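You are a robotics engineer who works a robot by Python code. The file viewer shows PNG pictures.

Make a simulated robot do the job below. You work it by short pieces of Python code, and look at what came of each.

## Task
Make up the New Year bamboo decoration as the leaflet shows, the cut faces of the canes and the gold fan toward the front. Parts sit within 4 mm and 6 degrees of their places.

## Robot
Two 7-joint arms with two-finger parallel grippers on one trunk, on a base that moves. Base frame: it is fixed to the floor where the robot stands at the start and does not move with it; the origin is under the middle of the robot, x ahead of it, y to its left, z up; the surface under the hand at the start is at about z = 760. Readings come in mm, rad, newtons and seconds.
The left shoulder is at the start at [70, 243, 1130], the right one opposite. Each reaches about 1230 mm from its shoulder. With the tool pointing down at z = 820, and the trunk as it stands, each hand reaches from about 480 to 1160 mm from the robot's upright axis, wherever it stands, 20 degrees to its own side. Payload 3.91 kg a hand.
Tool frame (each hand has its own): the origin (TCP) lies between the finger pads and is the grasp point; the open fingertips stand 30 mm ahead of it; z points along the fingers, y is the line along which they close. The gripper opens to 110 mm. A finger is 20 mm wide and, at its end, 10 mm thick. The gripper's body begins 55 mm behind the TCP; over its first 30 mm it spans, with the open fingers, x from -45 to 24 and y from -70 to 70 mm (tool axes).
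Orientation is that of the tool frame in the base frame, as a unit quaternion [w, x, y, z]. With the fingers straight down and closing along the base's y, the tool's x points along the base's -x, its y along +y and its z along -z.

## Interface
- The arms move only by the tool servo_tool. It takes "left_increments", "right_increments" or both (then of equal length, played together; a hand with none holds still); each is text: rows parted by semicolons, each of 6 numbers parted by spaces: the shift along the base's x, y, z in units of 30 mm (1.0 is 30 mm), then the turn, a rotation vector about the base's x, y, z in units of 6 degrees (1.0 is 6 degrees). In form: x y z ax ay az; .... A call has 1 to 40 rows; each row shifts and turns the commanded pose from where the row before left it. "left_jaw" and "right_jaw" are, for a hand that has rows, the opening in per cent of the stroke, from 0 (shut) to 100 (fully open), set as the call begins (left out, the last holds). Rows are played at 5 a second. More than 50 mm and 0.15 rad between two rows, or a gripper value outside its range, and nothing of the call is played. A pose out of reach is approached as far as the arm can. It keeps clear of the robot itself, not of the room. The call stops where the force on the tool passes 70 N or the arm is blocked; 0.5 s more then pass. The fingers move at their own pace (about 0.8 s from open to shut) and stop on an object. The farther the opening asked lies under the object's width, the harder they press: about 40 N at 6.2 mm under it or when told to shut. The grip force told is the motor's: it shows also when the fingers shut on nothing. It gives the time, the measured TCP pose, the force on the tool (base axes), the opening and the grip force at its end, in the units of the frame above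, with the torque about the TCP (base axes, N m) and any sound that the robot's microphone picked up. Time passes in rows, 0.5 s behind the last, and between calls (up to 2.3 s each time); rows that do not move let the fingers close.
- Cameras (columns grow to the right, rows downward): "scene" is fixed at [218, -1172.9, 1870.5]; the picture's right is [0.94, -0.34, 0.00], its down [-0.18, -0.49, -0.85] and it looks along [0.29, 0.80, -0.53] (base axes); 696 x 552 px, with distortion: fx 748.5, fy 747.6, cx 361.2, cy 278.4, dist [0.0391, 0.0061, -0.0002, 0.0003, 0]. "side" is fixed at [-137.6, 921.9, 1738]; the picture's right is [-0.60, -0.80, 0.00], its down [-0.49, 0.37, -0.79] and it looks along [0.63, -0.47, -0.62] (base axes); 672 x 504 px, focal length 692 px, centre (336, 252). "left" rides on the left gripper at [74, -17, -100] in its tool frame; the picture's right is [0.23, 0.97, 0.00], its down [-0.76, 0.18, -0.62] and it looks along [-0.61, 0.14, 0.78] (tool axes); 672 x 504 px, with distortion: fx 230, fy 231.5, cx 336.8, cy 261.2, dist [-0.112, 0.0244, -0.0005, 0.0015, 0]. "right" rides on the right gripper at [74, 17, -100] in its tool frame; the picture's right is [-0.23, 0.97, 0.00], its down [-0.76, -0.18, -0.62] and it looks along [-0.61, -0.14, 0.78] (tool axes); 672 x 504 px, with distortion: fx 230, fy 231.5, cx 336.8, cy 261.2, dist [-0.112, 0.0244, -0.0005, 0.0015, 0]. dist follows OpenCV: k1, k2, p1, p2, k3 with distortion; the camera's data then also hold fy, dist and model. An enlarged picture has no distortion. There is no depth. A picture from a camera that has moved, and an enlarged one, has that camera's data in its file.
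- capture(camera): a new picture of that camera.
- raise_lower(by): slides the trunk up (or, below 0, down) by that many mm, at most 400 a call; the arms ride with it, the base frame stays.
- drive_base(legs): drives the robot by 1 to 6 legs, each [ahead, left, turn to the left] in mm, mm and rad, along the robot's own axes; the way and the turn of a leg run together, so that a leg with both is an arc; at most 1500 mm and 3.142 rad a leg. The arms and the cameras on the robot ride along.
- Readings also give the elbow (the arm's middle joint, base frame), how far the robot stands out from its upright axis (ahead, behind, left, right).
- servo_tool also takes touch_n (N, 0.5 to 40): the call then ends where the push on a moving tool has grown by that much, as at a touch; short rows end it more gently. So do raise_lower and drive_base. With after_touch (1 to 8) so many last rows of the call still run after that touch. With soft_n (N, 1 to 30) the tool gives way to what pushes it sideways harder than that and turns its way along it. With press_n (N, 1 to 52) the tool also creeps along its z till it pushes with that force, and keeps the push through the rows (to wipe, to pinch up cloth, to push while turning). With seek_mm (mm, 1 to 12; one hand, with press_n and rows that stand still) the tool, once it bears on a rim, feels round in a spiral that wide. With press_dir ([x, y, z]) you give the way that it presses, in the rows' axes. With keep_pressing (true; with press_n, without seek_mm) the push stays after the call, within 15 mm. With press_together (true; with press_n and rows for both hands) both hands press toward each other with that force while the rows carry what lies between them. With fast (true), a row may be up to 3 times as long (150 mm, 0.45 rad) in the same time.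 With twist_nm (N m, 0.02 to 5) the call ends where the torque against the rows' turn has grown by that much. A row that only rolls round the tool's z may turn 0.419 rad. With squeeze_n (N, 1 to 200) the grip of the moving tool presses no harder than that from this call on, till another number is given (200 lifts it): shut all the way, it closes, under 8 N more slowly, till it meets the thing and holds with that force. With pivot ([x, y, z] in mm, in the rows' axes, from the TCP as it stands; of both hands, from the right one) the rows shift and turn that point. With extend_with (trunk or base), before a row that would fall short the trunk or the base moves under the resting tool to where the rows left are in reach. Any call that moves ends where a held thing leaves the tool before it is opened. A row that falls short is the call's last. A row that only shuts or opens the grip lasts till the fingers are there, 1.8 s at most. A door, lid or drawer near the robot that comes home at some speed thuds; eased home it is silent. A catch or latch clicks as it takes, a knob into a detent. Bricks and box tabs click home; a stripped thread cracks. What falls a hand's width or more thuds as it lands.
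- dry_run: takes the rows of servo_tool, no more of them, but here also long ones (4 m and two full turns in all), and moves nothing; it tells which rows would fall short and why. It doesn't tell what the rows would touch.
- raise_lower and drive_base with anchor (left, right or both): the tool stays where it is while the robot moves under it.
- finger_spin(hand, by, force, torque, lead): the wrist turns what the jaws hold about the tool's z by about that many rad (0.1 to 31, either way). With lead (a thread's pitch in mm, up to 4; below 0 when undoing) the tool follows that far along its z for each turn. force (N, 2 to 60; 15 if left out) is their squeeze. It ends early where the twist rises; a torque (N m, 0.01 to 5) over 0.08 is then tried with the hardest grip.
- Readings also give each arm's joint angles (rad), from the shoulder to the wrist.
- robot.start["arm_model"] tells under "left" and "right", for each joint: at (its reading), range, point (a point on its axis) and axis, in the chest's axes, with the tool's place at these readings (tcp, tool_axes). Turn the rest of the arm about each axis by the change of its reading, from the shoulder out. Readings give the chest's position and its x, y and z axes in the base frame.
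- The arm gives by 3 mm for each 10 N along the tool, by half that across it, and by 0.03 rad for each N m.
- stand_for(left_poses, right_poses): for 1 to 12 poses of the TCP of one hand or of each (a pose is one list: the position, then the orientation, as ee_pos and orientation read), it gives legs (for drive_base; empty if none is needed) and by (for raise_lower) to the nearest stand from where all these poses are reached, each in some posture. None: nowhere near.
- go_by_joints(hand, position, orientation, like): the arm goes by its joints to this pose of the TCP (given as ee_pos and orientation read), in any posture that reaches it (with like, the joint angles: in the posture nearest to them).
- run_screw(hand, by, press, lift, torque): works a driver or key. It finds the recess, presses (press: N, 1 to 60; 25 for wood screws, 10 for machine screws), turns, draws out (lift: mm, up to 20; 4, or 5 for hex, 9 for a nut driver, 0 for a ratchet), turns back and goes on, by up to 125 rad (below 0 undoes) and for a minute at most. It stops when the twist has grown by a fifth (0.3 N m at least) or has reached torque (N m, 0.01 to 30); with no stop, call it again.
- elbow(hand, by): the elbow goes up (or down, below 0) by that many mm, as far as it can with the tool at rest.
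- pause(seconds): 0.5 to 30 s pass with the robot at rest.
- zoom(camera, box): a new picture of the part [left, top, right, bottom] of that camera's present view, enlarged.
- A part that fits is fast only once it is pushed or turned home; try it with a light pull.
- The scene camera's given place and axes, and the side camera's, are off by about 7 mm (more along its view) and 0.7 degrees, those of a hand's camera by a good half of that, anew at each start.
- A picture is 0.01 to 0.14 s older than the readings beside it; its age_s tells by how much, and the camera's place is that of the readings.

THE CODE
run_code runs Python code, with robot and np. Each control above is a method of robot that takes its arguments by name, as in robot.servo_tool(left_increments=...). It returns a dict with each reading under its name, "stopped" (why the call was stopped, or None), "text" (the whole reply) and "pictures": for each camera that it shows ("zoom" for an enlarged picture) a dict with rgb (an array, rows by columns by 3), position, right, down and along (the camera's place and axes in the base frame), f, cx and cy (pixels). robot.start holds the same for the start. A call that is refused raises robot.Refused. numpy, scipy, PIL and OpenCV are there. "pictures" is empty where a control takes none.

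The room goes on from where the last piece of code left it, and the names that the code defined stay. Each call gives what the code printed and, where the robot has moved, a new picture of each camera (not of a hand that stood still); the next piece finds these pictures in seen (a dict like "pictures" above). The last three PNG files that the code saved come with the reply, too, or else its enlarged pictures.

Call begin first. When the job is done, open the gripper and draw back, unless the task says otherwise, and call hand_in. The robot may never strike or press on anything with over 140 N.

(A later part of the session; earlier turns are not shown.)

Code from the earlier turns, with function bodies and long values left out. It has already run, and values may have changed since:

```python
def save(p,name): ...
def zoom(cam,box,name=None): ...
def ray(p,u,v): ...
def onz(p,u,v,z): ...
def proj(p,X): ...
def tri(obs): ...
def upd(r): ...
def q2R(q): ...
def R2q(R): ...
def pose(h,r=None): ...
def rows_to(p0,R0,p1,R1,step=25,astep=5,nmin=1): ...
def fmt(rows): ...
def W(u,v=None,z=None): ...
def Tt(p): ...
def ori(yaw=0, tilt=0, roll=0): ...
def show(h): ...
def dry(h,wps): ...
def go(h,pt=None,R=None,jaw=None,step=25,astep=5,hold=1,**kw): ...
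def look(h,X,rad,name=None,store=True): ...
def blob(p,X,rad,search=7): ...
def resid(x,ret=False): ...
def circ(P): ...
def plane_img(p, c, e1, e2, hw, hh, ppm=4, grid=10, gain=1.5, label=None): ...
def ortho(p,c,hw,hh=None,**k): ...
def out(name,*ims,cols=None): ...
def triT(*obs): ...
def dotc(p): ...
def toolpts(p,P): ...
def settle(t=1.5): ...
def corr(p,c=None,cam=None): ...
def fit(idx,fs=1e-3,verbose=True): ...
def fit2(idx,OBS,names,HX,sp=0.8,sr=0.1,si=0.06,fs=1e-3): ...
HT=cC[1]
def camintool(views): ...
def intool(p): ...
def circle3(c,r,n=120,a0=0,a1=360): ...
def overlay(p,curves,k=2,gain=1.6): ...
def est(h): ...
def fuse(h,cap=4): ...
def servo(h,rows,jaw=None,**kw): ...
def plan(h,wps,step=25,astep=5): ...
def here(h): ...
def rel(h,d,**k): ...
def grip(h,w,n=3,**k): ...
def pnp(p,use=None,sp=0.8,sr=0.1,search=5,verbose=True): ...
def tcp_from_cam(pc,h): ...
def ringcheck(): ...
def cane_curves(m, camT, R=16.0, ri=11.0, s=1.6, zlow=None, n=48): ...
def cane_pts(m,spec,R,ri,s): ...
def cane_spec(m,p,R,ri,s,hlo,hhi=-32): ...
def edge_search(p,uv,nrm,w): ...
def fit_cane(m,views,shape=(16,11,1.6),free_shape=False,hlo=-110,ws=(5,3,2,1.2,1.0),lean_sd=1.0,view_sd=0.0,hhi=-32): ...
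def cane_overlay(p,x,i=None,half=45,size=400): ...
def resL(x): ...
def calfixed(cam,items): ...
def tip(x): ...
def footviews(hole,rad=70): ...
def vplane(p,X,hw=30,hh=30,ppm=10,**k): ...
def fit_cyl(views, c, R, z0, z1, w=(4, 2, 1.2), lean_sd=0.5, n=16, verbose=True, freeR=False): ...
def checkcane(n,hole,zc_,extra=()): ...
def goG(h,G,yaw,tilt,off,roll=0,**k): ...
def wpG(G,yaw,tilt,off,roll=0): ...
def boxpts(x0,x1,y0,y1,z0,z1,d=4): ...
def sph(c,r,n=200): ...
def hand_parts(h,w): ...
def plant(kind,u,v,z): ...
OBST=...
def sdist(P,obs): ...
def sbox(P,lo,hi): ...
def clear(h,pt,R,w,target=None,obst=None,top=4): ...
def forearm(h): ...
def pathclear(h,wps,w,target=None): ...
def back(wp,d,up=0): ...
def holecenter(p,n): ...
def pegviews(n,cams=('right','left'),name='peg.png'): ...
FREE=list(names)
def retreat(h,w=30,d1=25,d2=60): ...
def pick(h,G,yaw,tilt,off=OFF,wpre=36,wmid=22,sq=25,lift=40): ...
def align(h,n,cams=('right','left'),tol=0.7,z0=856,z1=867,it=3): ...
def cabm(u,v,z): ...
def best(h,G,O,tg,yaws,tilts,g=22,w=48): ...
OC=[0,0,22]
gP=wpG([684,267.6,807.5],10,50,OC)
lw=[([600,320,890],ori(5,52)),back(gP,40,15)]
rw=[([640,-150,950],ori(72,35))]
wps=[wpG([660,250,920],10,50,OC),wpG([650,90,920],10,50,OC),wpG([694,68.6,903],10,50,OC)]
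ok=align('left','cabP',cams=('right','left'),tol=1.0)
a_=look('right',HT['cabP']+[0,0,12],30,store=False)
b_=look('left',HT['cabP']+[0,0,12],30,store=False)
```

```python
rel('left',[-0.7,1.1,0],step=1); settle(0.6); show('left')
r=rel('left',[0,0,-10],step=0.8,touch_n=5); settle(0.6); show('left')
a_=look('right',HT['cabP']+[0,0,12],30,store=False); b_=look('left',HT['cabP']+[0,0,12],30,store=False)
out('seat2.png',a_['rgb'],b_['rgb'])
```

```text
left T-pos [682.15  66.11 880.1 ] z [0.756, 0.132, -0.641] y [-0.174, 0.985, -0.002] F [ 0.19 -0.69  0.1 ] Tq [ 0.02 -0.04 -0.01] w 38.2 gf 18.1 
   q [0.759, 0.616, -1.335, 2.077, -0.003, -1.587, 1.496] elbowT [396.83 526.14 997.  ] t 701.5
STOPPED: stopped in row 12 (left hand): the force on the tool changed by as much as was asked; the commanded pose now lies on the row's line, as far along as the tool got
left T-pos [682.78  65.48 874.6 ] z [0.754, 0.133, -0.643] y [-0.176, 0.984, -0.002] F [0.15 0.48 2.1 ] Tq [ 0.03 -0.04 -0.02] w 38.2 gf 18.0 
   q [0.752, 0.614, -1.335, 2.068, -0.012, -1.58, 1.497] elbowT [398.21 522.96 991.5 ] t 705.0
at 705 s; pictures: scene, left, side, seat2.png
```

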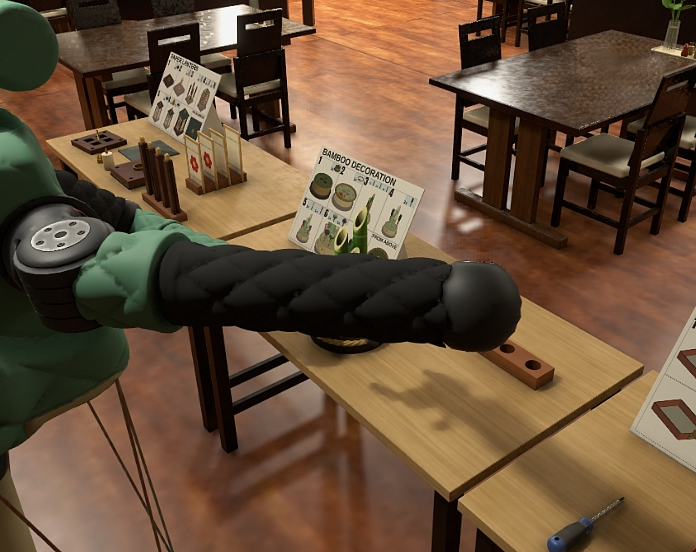

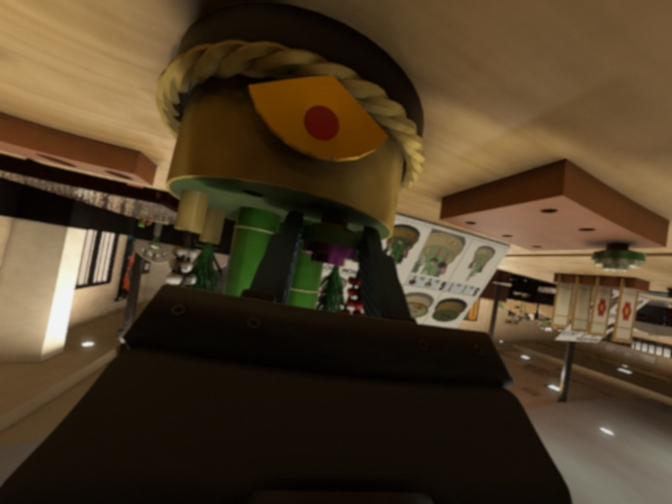

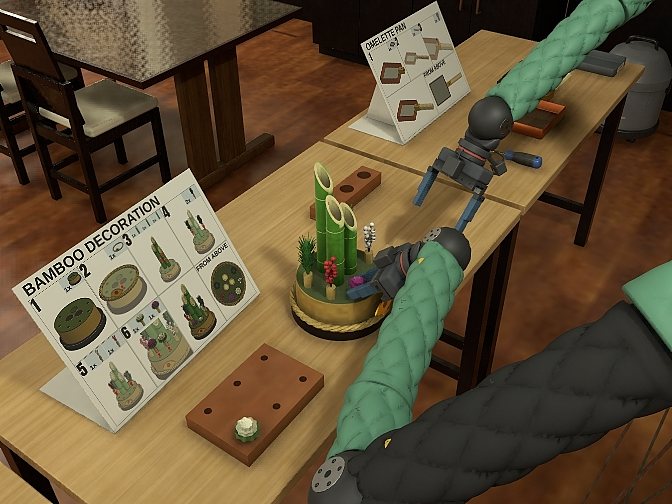

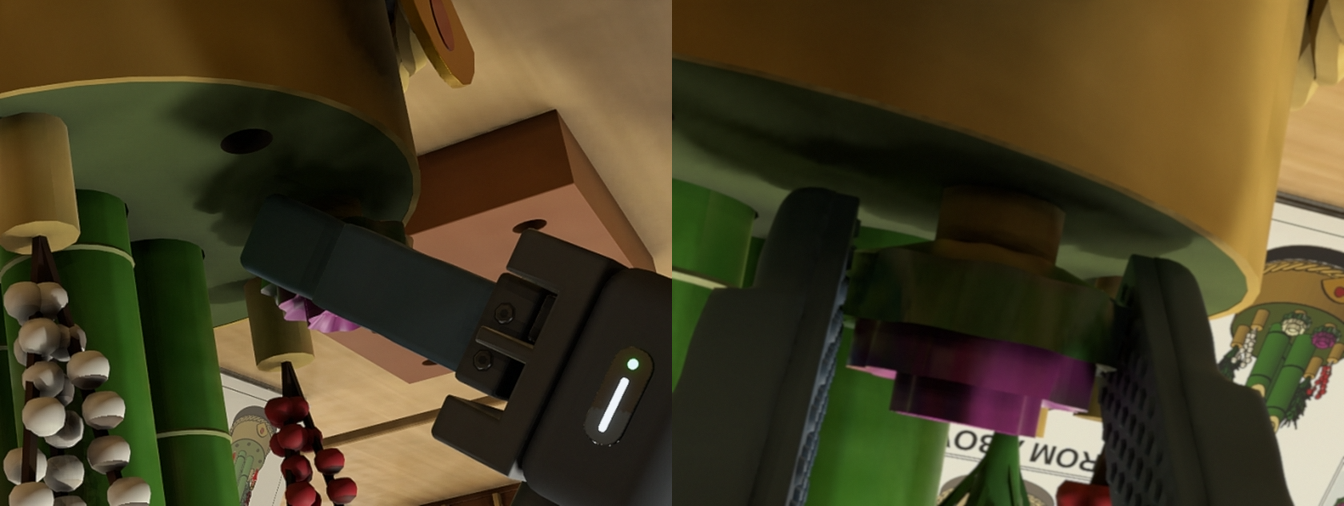

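```python
retreat('left',w=52); OBST['cabP']=cabm(698,68.6,844); FREE.remove('cabP')
lw=[([570,200,1020],ori(-5,35)),([640,560,1120],ori(-40,15))]
print(dry('left',lw),pathclear('left',lw,52))
for wp in lw: go('left',*wp,hold=0)
show('left')
gC=wpG([684,418,807.5],47,55,OC)
rw=[([580,-100,990],ori(50,45)),([580,150,980],ori(47,50)),back(gC,60,70),back(gC,40,12)]
print(dry('right',rw+[gC])); print(pathclear('right',rw+[gC],60,'cabW'))
for wp in rw: go('right',*wp,jaw=60,step=16,hold=0); print(forearm('right'))
settle(1); show('right')
X=np.array([684,418,808.]); zr=corr(look('right',X,35,store=False))
out('pb.png',vplane(zr,X,35,30,ppm=9,grid=5))
```

```text
every row is in reach ['fing-cabP:61', 'fing-red:172']
left T-pos [ 638.77  561.42 1120.2 ] z [0.202, -0.164, -0.966] y [0.641, 0.767, 0.004] F [-0.32  0.31 -0.1 ] Tq [0.   0.   0.02] w 51.9 gf 0.0 
   q [0.944, 1.529, -0.956, 1.997, 1.599, -1.307, -0.241] elbowT [ 127.86  781.33 1312.6 ] t 714.9
every row is in reach
['fing-white:106', 'fing-red:94', 'fing-red:103', 'fing-tray:40', 'fing-tray:5']
[(279, 'white'), (289, 'short')]
[(207, 'med'), (216, 'short')]
[(137, 'med'), (143, 'short')]
[(126, 'cabP'), (126, 'red')]
right T-pos [648.08 381.17 854.3 ] z [0.558, 0.601, -0.572] y [-0.731, 0.682, 0.004] F [-0.83  1.01 -0.4 ] Tq [0.04 0.01 0.03] w 59.5 gf 0.1 
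   q [1.063, 0.042, -1.728, 1.614, 0.157, -0.888, 1.218] elbowT [ 541.4  -230.58 1054.4 ] t 728.1
right axis [ 0.66 -0.75  0.  ]
at 728 s; pictures: scene, right, left, side, pb.png
```

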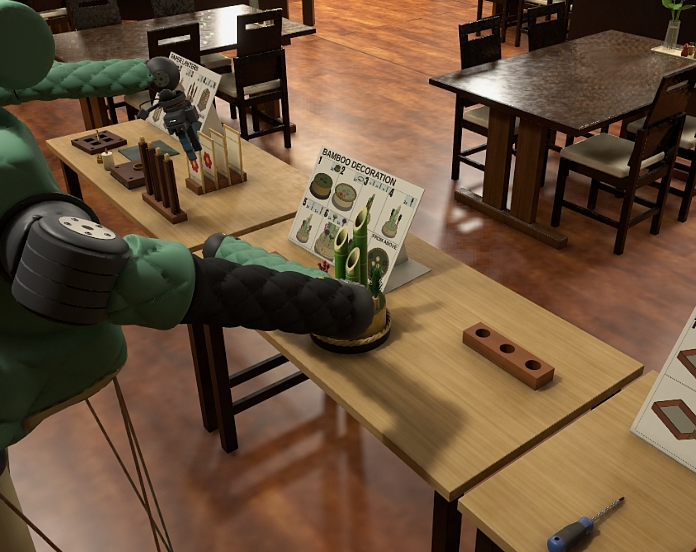

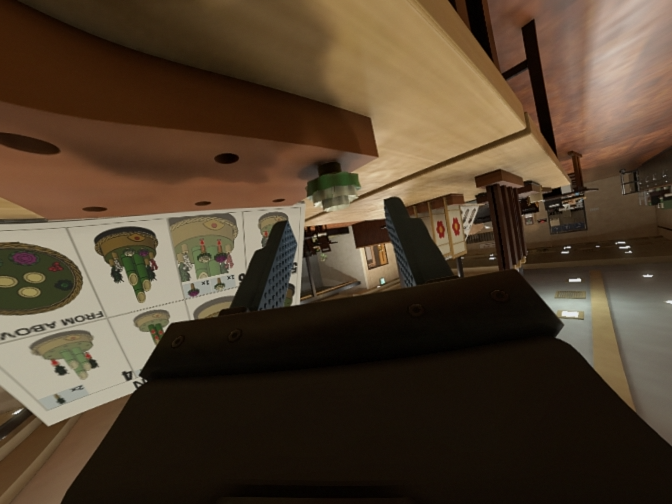

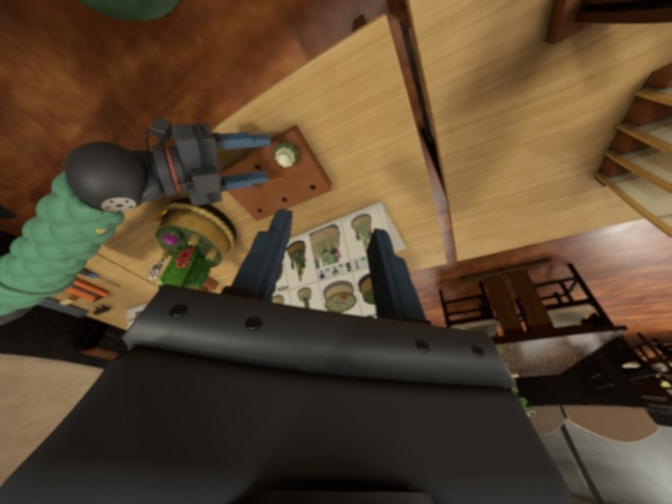

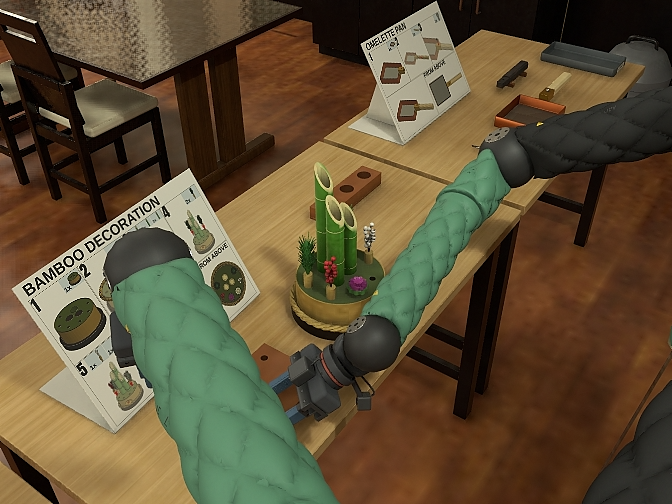

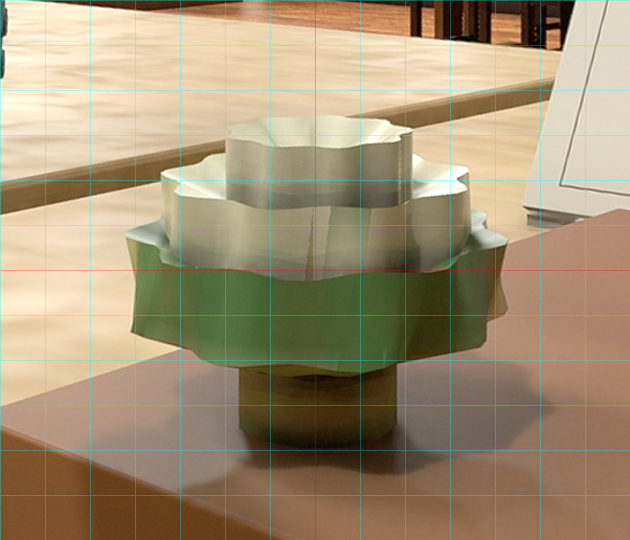

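```python
if pick('right',[684.2,417.8,807.5],47,55,off=OC,wpre=56,wmid=46,sq=20):
    del OBST['cabW']
    for yaw in (40,43,45,47,50):
        print(yaw,[clear('right',*wpG([697.8,16.5,z_],yaw,55,OC),w_,None,top=2) for z_,w_ in ((905,40),(893,40),(878,40),(861.5,40),(861.5,46))])
```

```text
right T-pos [672.46 405.3  820.6 ] z [0.56, 0.598, -0.574] y [-0.732, 0.682, -0.003] F [0.31 0.32 0.  ] Tq [-0.03 -0.02  0.01] w 55.5 gf 0.0 
   q [1.037, -0.012, -1.737, 1.478, 0.138, -0.813, 1.211] elbowT [ 533.44 -198.85 1046.1 ] t 732.3
right T-pos [672.08 405.11 820.2 ] z [0.563, 0.598, -0.571] y [-0.73, 0.683, -0.005] F [ 0.66  1.05 -0.1 ] Tq [ 0.01 -0.03 -0.02] w 37.7 gf 18.7 
   q [1.044, -0.014, -1.745, 1.48, 0.134, -0.813, 1.225] elbowT [ 532.16 -200.85 1048.3 ] t 735.1
right T-pos [670.78 405.32 862.3 ] z [0.562, 0.597, -0.572] y [-0.729, 0.684, -0.003] F [0.38 0.19 0.  ] Tq [-0.01  0.   -0.02] w 37.7 gf 18.1 
   q [1.086, -0.005, -1.724, 1.539, 0.188, -0.86, 1.204] elbowT [ 545.05 -204.85 1068.6 ] t 739.2
40 ['fing-white:7 fing-short:16', 'fing-white:7 fing-cabP:15', 'fing-white:7 fing-cabP:7', 'fing-cabP:2 fing-tub:5', 'fing-cabP:1 fing-tub:5']
43 ['fing-white:5 fing-short:15', 'fing-white:5 fing-short:15', 'fing-white:5 fing-cabP:8', 'fing-cabP:4 fing-tub:5', 'fing-cabP:3 fing-tub:5']
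45 ['fing-white:4 fing-short:14', 'fing-white:4 fing-short:14', 'fing-white:5 fing-cabP:9', 'fing-cabP:5 fing-tub:5', 'fing-cabP:4 fing-tub:5']
47 ['fing-white:4 fing-short:13', 'fing-white:4 fing-short:13', 'fing-white:4 fing-cabP:9', 'fing-tub:5 fing-cabP:6', 'fing-tub:5 fing-cabP:5']
50 ['fing-white:3 fing-short:12', 'fing-white:3 fing-short:12', 'fing-white:3 fing-cabP:11', 'fing-tub:5 fing-cabP:7', 'fing-tub:5 fing-white:6']
at 739 s; pictures: scene, right, side, pick.png
```

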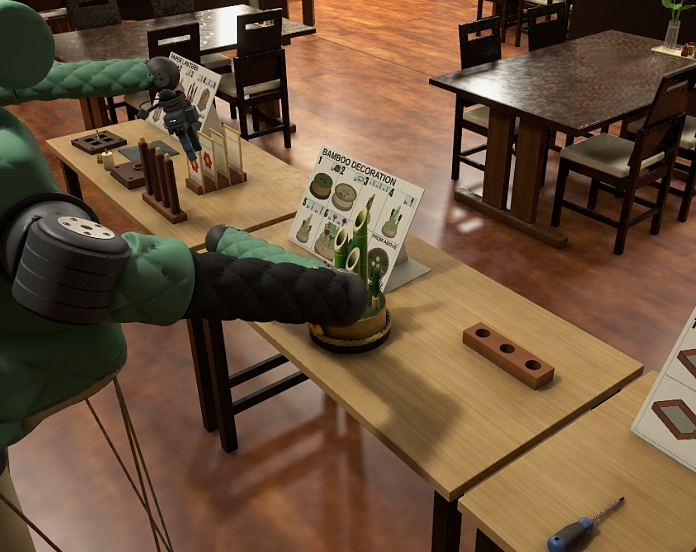

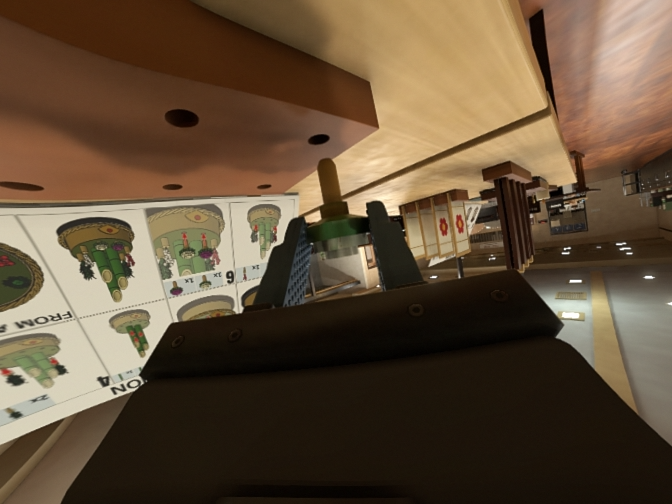

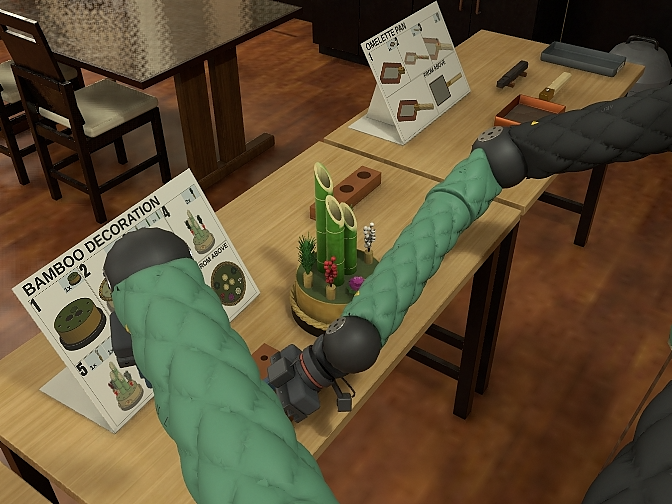

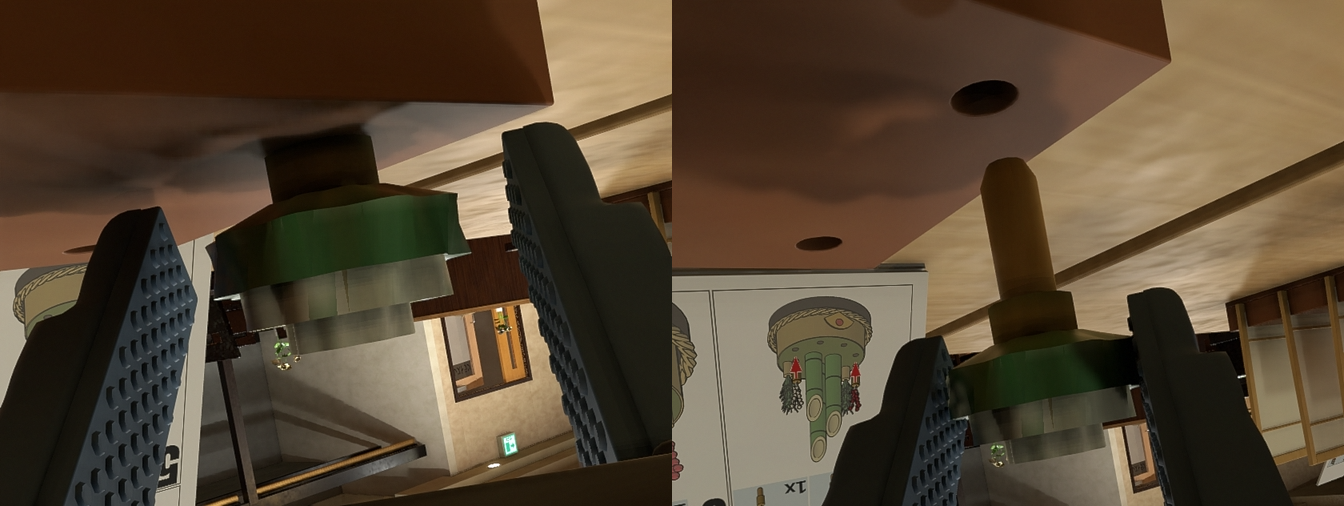

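```python
wps=[wpG([650,380,925],45,55,OC),wpG([600,130,930],45,55,OC),wpG([610,-55,915],45,55,OC),wpG([655,-25,898],45,55,OC)]
fin=wpG([696.8,16.8,893],45,55,OC)
print(dry('right',wps+[fin])); print(pathclear('right',wps+[fin],40))
for wp in wps:
    r=go('right',*wp,step=14,astep=4,hold=0)
    if r['stopped']: break
lw=[([570,300,1050],ori(-45,25)),([565,175,960],ori(-48,32))]
print(dry('left',lw),pathclear('left',lw,110))
for wp in lw: go('left',*wp,jaw=110)
settle(0.8)
go('right',*fin,step=4,touch_n=2.5); settle(1); show('right'); show('left')
ok=align('right','cabW',cams=('right','left'),tol=1.0,z1=865); print(ok)
a_=look('right',HT['cabW']+[0,0,40],70,store=False); b_=look('left',HT['cabW']+[0,0,40],70,store=False)
out('gap.png',a_['rgb'],b_['rgb'])
```

```text
every row is in reach
['fing-tray:56', 'fing-cabP:79', 'fing-cabP:67', 'fing-white:35', 'fing-white:5']
every row is in reach ['fing-tray:232', 'fing-red:123']
right T-pos [685.38   3.43 907.4 ] z [0.582, 0.578, -0.572] y [-0.706, 0.709, -0.001] F [ 0.82 -0.37  0.  ] Tq [-0.   -0.01 -0.02] w 37.7 gf 18.5 
   q [1.18, 0.733, -1.749, 2.07, 0.206, -0.682, 1.148] elbowT [ 461.63 -579.33 1152.8 ] t 760.9
left T-pos [564.76 173.25 960.  ] z [0.352, -0.393, -0.849] y [0.745, 0.667, 0.001] F [-0.19  0.06  0.2 ] Tq [ 0.03 -0.05  0.03] w 110.0 gf 0.2 
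   q [0.745, 1.079, -1.127, 2.372, 0.881, -1.096, 0.407] elbowT [ 278.85  704.05 1121.9 ] t 760.9
no holes
no holes
right axis [ 0.62 -0.79  0.  ]
right axis [-0.73 -0.69  0.  ]
hole seen at [None, None]
  cyl [696.73  17.07  -0.03   0.02   5.85] n [32, 30] med 0.07
offset [ 1.1  -0.58]
no holes
no holes
right axis [ 0.63 -0.77  0.  ]
right axis [-0.73 -0.69  0.  ]
hole seen at [None, None]
  cyl [699.12  15.43  -0.26  -0.08   5.85] n [32, 32] med 0.06
offset [-1.29  1.06]
no holes
no holes
right axis [ 0.62 -0.79  0.  ]
right axis [-0.73 -0.69  0.  ]
hole seen at [None, None]
  cyl [697.52  17.28   0.08   0.07   5.85] n [32, 30] med 0.09
offset [ 0.32 -0.79]
True
at 764 s; pictures: scene, right, left, side, peg.png, gap.png
```

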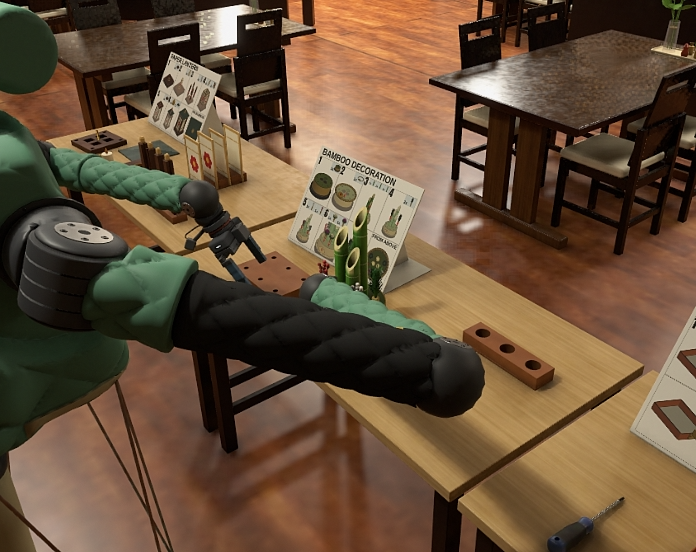

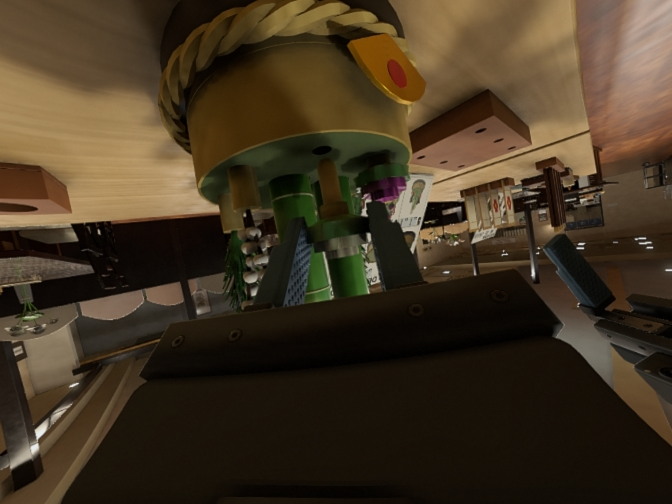

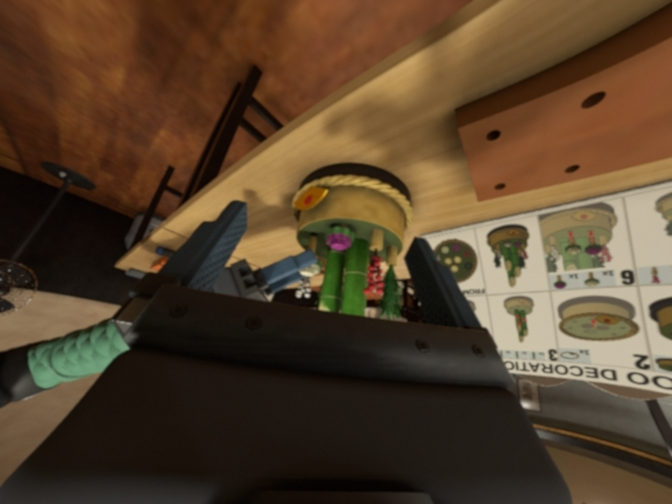

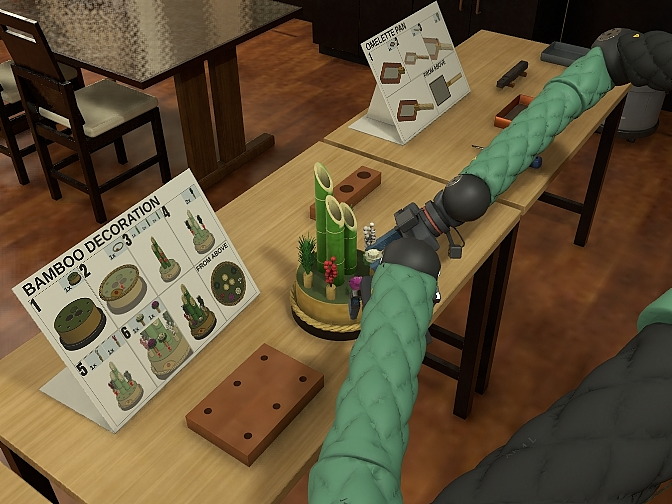

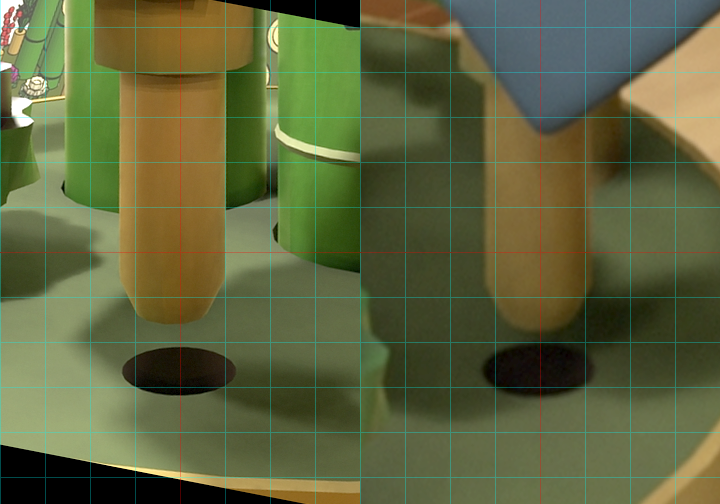

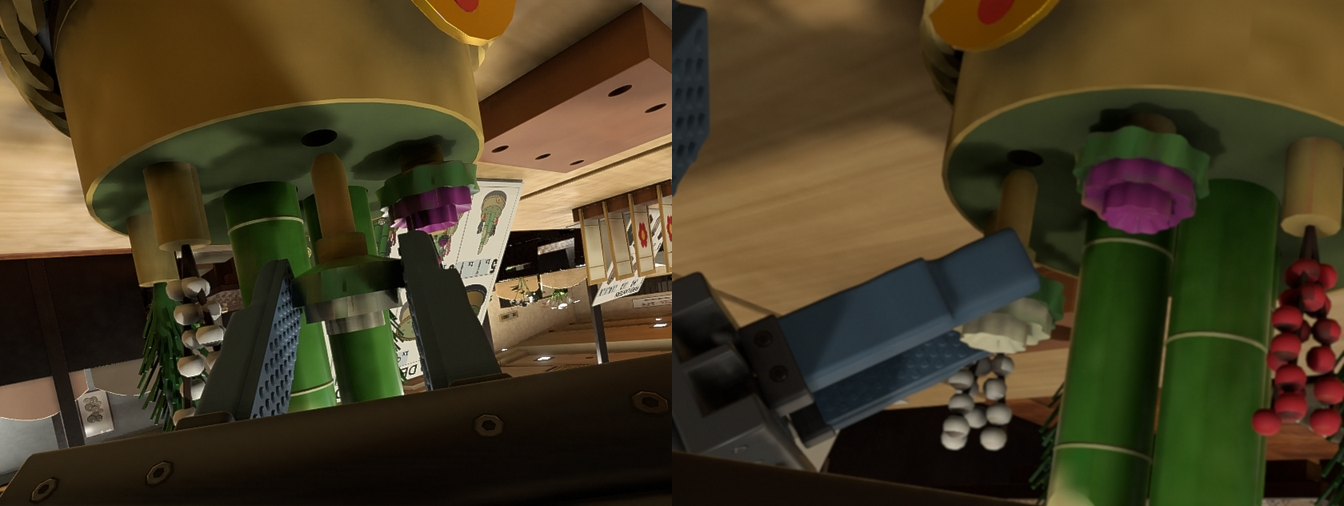

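```python
rel('right',[0.3,-0.5,-2],step=1.5)
r=rel('right',[0,0,-36],step=1.2,touch_n=4); settle(0.6); show('right')
a_=look('right',HT['cabW']+[0,0,12],40,store=False); b_=look('left',HT['cabW']+[0,0,15],50,store=False)
out('seat3.png',a_['rgb'],b_['rgb'])
```

```text
STOPPED: stopped in row 23 (right hand): the force on the tool changed by as much as was asked; the commanded pose now lies on the row's line, as far along as the tool got
right T-pos [684.8    5.82 880.7 ] z [0.586, 0.577, -0.568] y [-0.705, 0.71, -0.006] F [ 4.3  -0.35 -0.1 ] Tq [-0.02 -0.19 -0.06] w 37.7 gf 18.1 
   q [1.138, 0.721, -1.749, 2.039, 0.148, -0.668, 1.166] elbowT [ 455.05 -574.34 1132.9 ] t 770.1
at 770 s; pictures: scene, right, side, seat3.png
```

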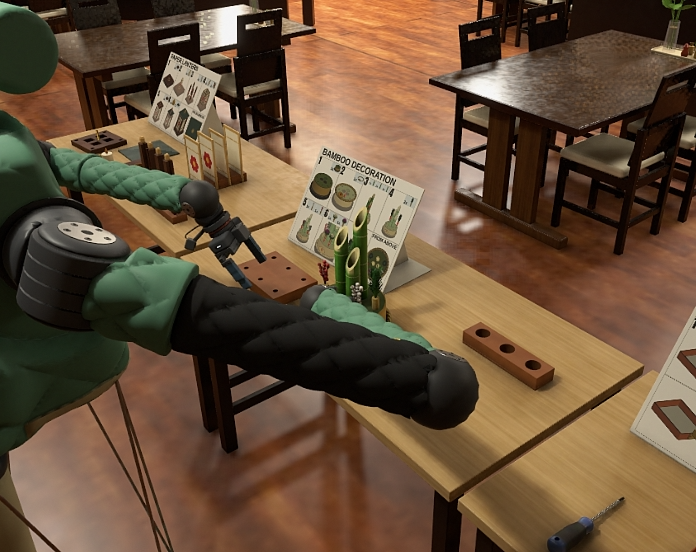

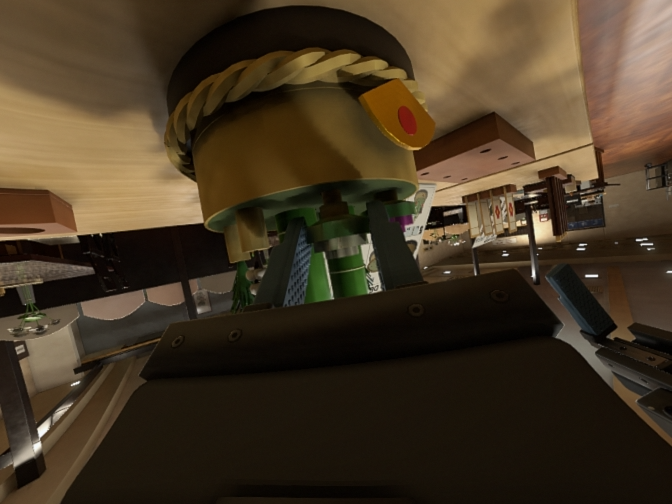

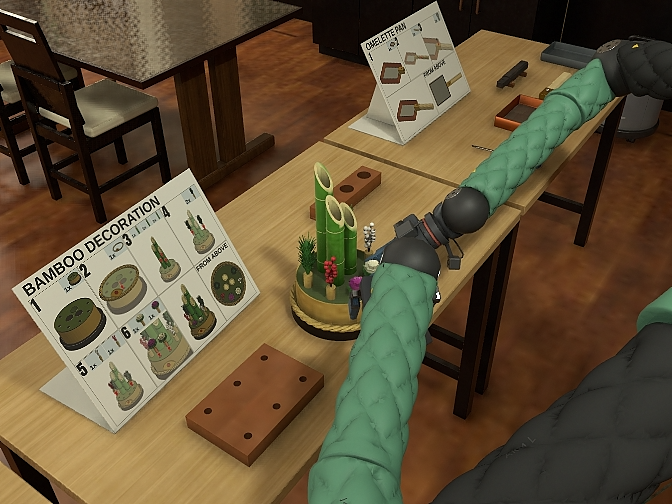

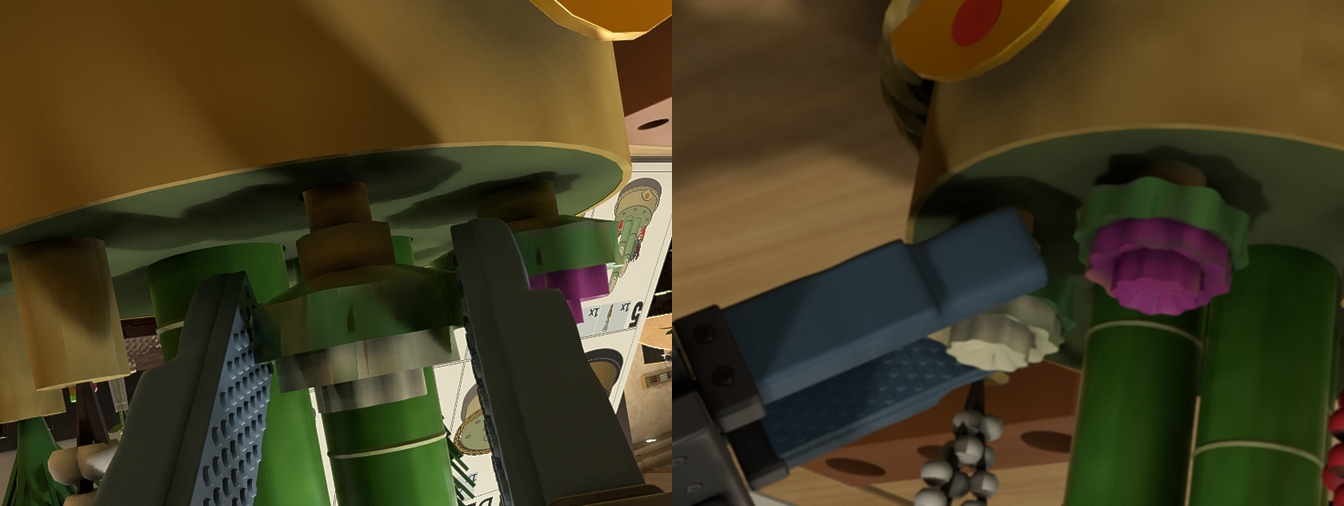

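```python
rel('right',[1.4,-0.1,0],step=1); settle(0.6); show('right')
r=rel('right',[0,0,-11],step=0.8,touch_n=5); settle(0.6); show('right')
a_=look('right',HT['cabW']+[0,0,12],40,store=False); b_=look('left',HT['cabW']+[0,0,15],50,store=False)
out('seat4.png',a_['rgb'],b_['rgb'])
```

```text
right T-pos [685.31   5.76 880.3 ] z [0.58, 0.581, -0.571] y [-0.708, 0.706, -0.001] F [-0.12 -1.01 -0.6 ] Tq [0.   0.   0.02] w 37.7 gf 18.5 
   q [1.141, 0.721, -1.752, 2.035, 0.159, -0.663, 1.162] elbowT [ 453.36 -572.42 1134.9 ] t 771.3
STOPPED: stopped in row 14 (right hand): the force on the tool changed by as much as was asked; the commanded pose now lies on the row's line, as far along as the tool got
right T-pos [685.38   3.43 870.6 ] z [0.58, 0.582, -0.57] y [-0.708, 0.706, 0.0] F [0.25 0.44 1.7 ] Tq [ 0.01 -0.    0.01] w 37.7 gf 18.9 
   q [1.129, 0.719, -1.749, 2.023, 0.154, -0.653, 1.161] elbowT [ 452.13 -577.49 1128.4 ] t 775.1
at 775 s; pictures: scene, right, side, seat4.png
```

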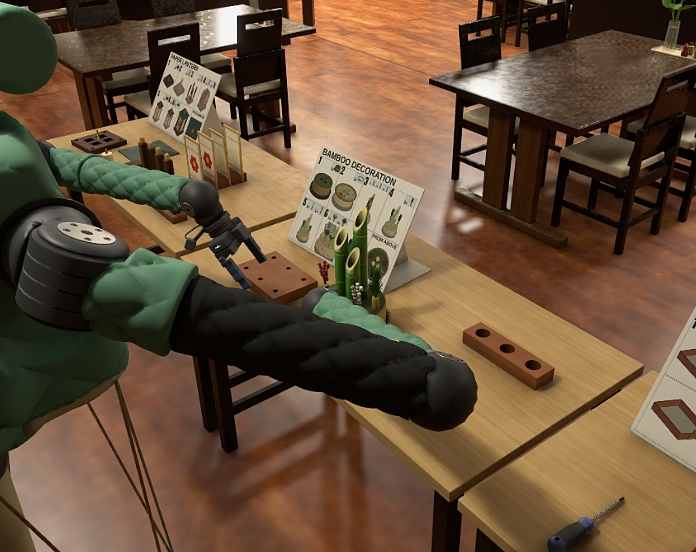

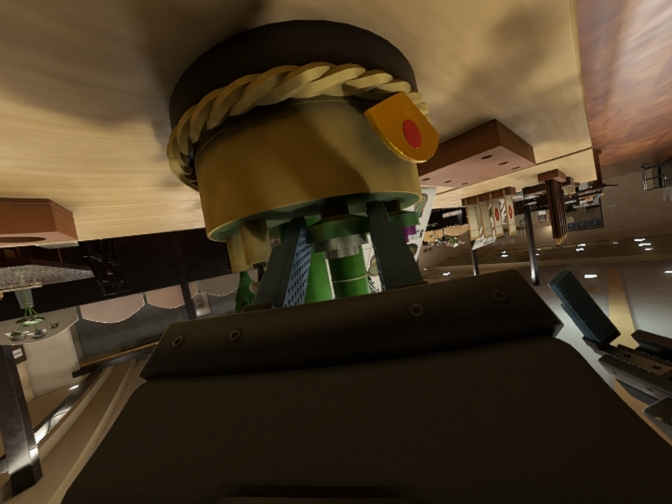

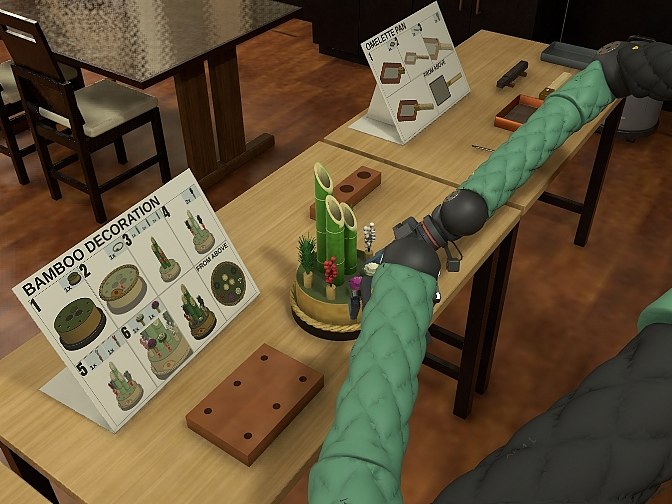

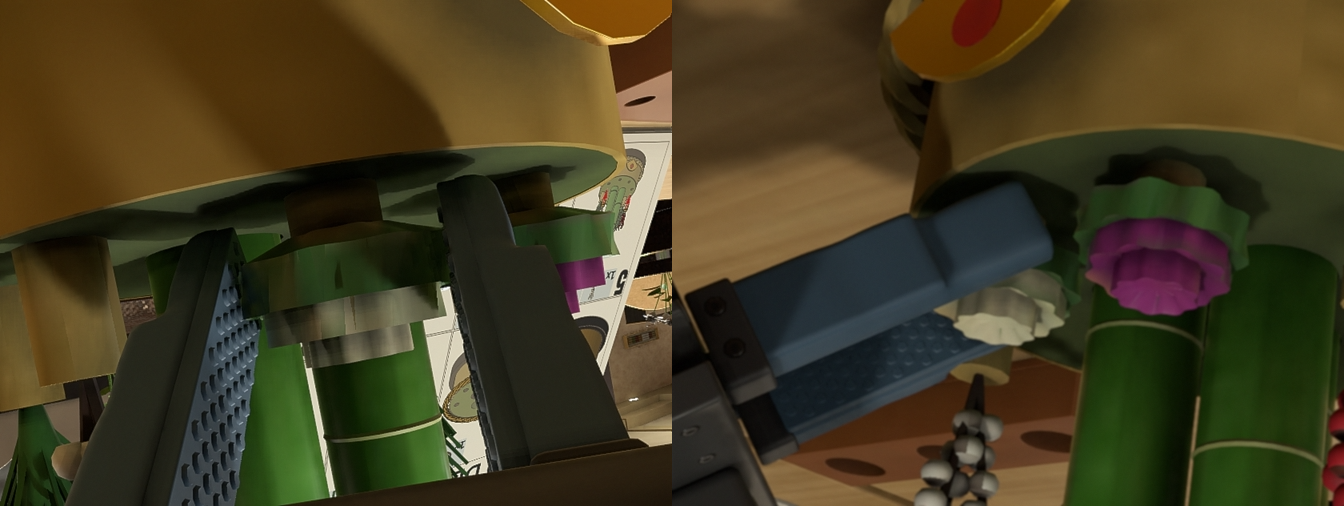

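```python
retreat('right',w=47,d1=32,d2=60); OBST['cabW']=cabm(697.8,16.5,844); show('right')
go('left',[540,400,1080],ori(-30,20))
rw=[([560,-60,980],ori(25,50)),([560,35,960],ori(0,62))]
print(dry('right',rw),pathclear('right',rw,110))
go('right',*rw[0]); go('right',*rw[1],jaw=110); settle(1); show('right')
F1=corr(look('right',[745,42,900],170,store=False)); F1b=corr(look('right',[720,42,850],105,store=False))
rw=[([620,30,1150],ori(0,30)),([800,25,1200],ori(0,-8))]
print(dry('right',rw),pathclear('right',rw,110))
for wp in rw: go('right',*wp)
settle(1); show('right')
F2=corr(look('right',[758,42,900],115,store=False))
F3=corr(look('side',[758,42,915],185,store=False)); F4=corr(look('scene',[758,42,915],185,store=False))
out('final1.png',plane_img(F1,[745,42.4,920],[0,-1,0],[0,0,1],130,200,ppm=2.2,grid=0),ortho(F2,[758,42.4,860],125,ppm=3.5,grid=0))
out('final2.png',F3['rgb'],F4['rgb'])
```

```text
right T-pos [628.   -54.23 911.9 ] z [0.578, 0.58, -0.574] y [-0.708, 0.706, 0.001] F [-0.19  0.38  0.1 ] Tq [-0.02  0.02  0.01] w 46.8 gf 0.3 
   q [1.143, 0.874, -1.758, 2.206, 0.148, -0.682, 1.147] elbowT [ 405.7  -637.04 1156.8 ] t 780.0
every row is in reach ['fing-white:60', 'fing-cabP:116']
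right T-pos [561.49  35.38 960.4 ] z [0.88, -0.0, -0.475] y [-0.0, 1.0, -0.001] F [ 0.03  0.1  -0.3 ] Tq [0. 0. 0.] w 110.1 gf 0.0 
   q [0.972, 0.476, -1.665, 2.292, -0.161, -1.817, 1.614] elbowT [ 477.68 -460.66 1035.9 ] t 788.1
every row is in reach ['fing-med:116', 'fing-tall:79']
right T-pos [ 797.97   25.85 1201.8 ] z [-0.137, 0.001, -0.991] y [-0.001, 1.0, 0.002] F [-0.25  0.19  0.1 ] Tq [ 0.01 -0.   -0.05] w 110.1 gf 0.1 
   q [1.548, 0.387, -1.395, 1.555, 1.669, -1.785, 1.182] elbowT [ 584.32 -414.21 1315.6 ] t 793.6
at 794 s; pictures: scene, right, left, side, final1.png, final2.png
```

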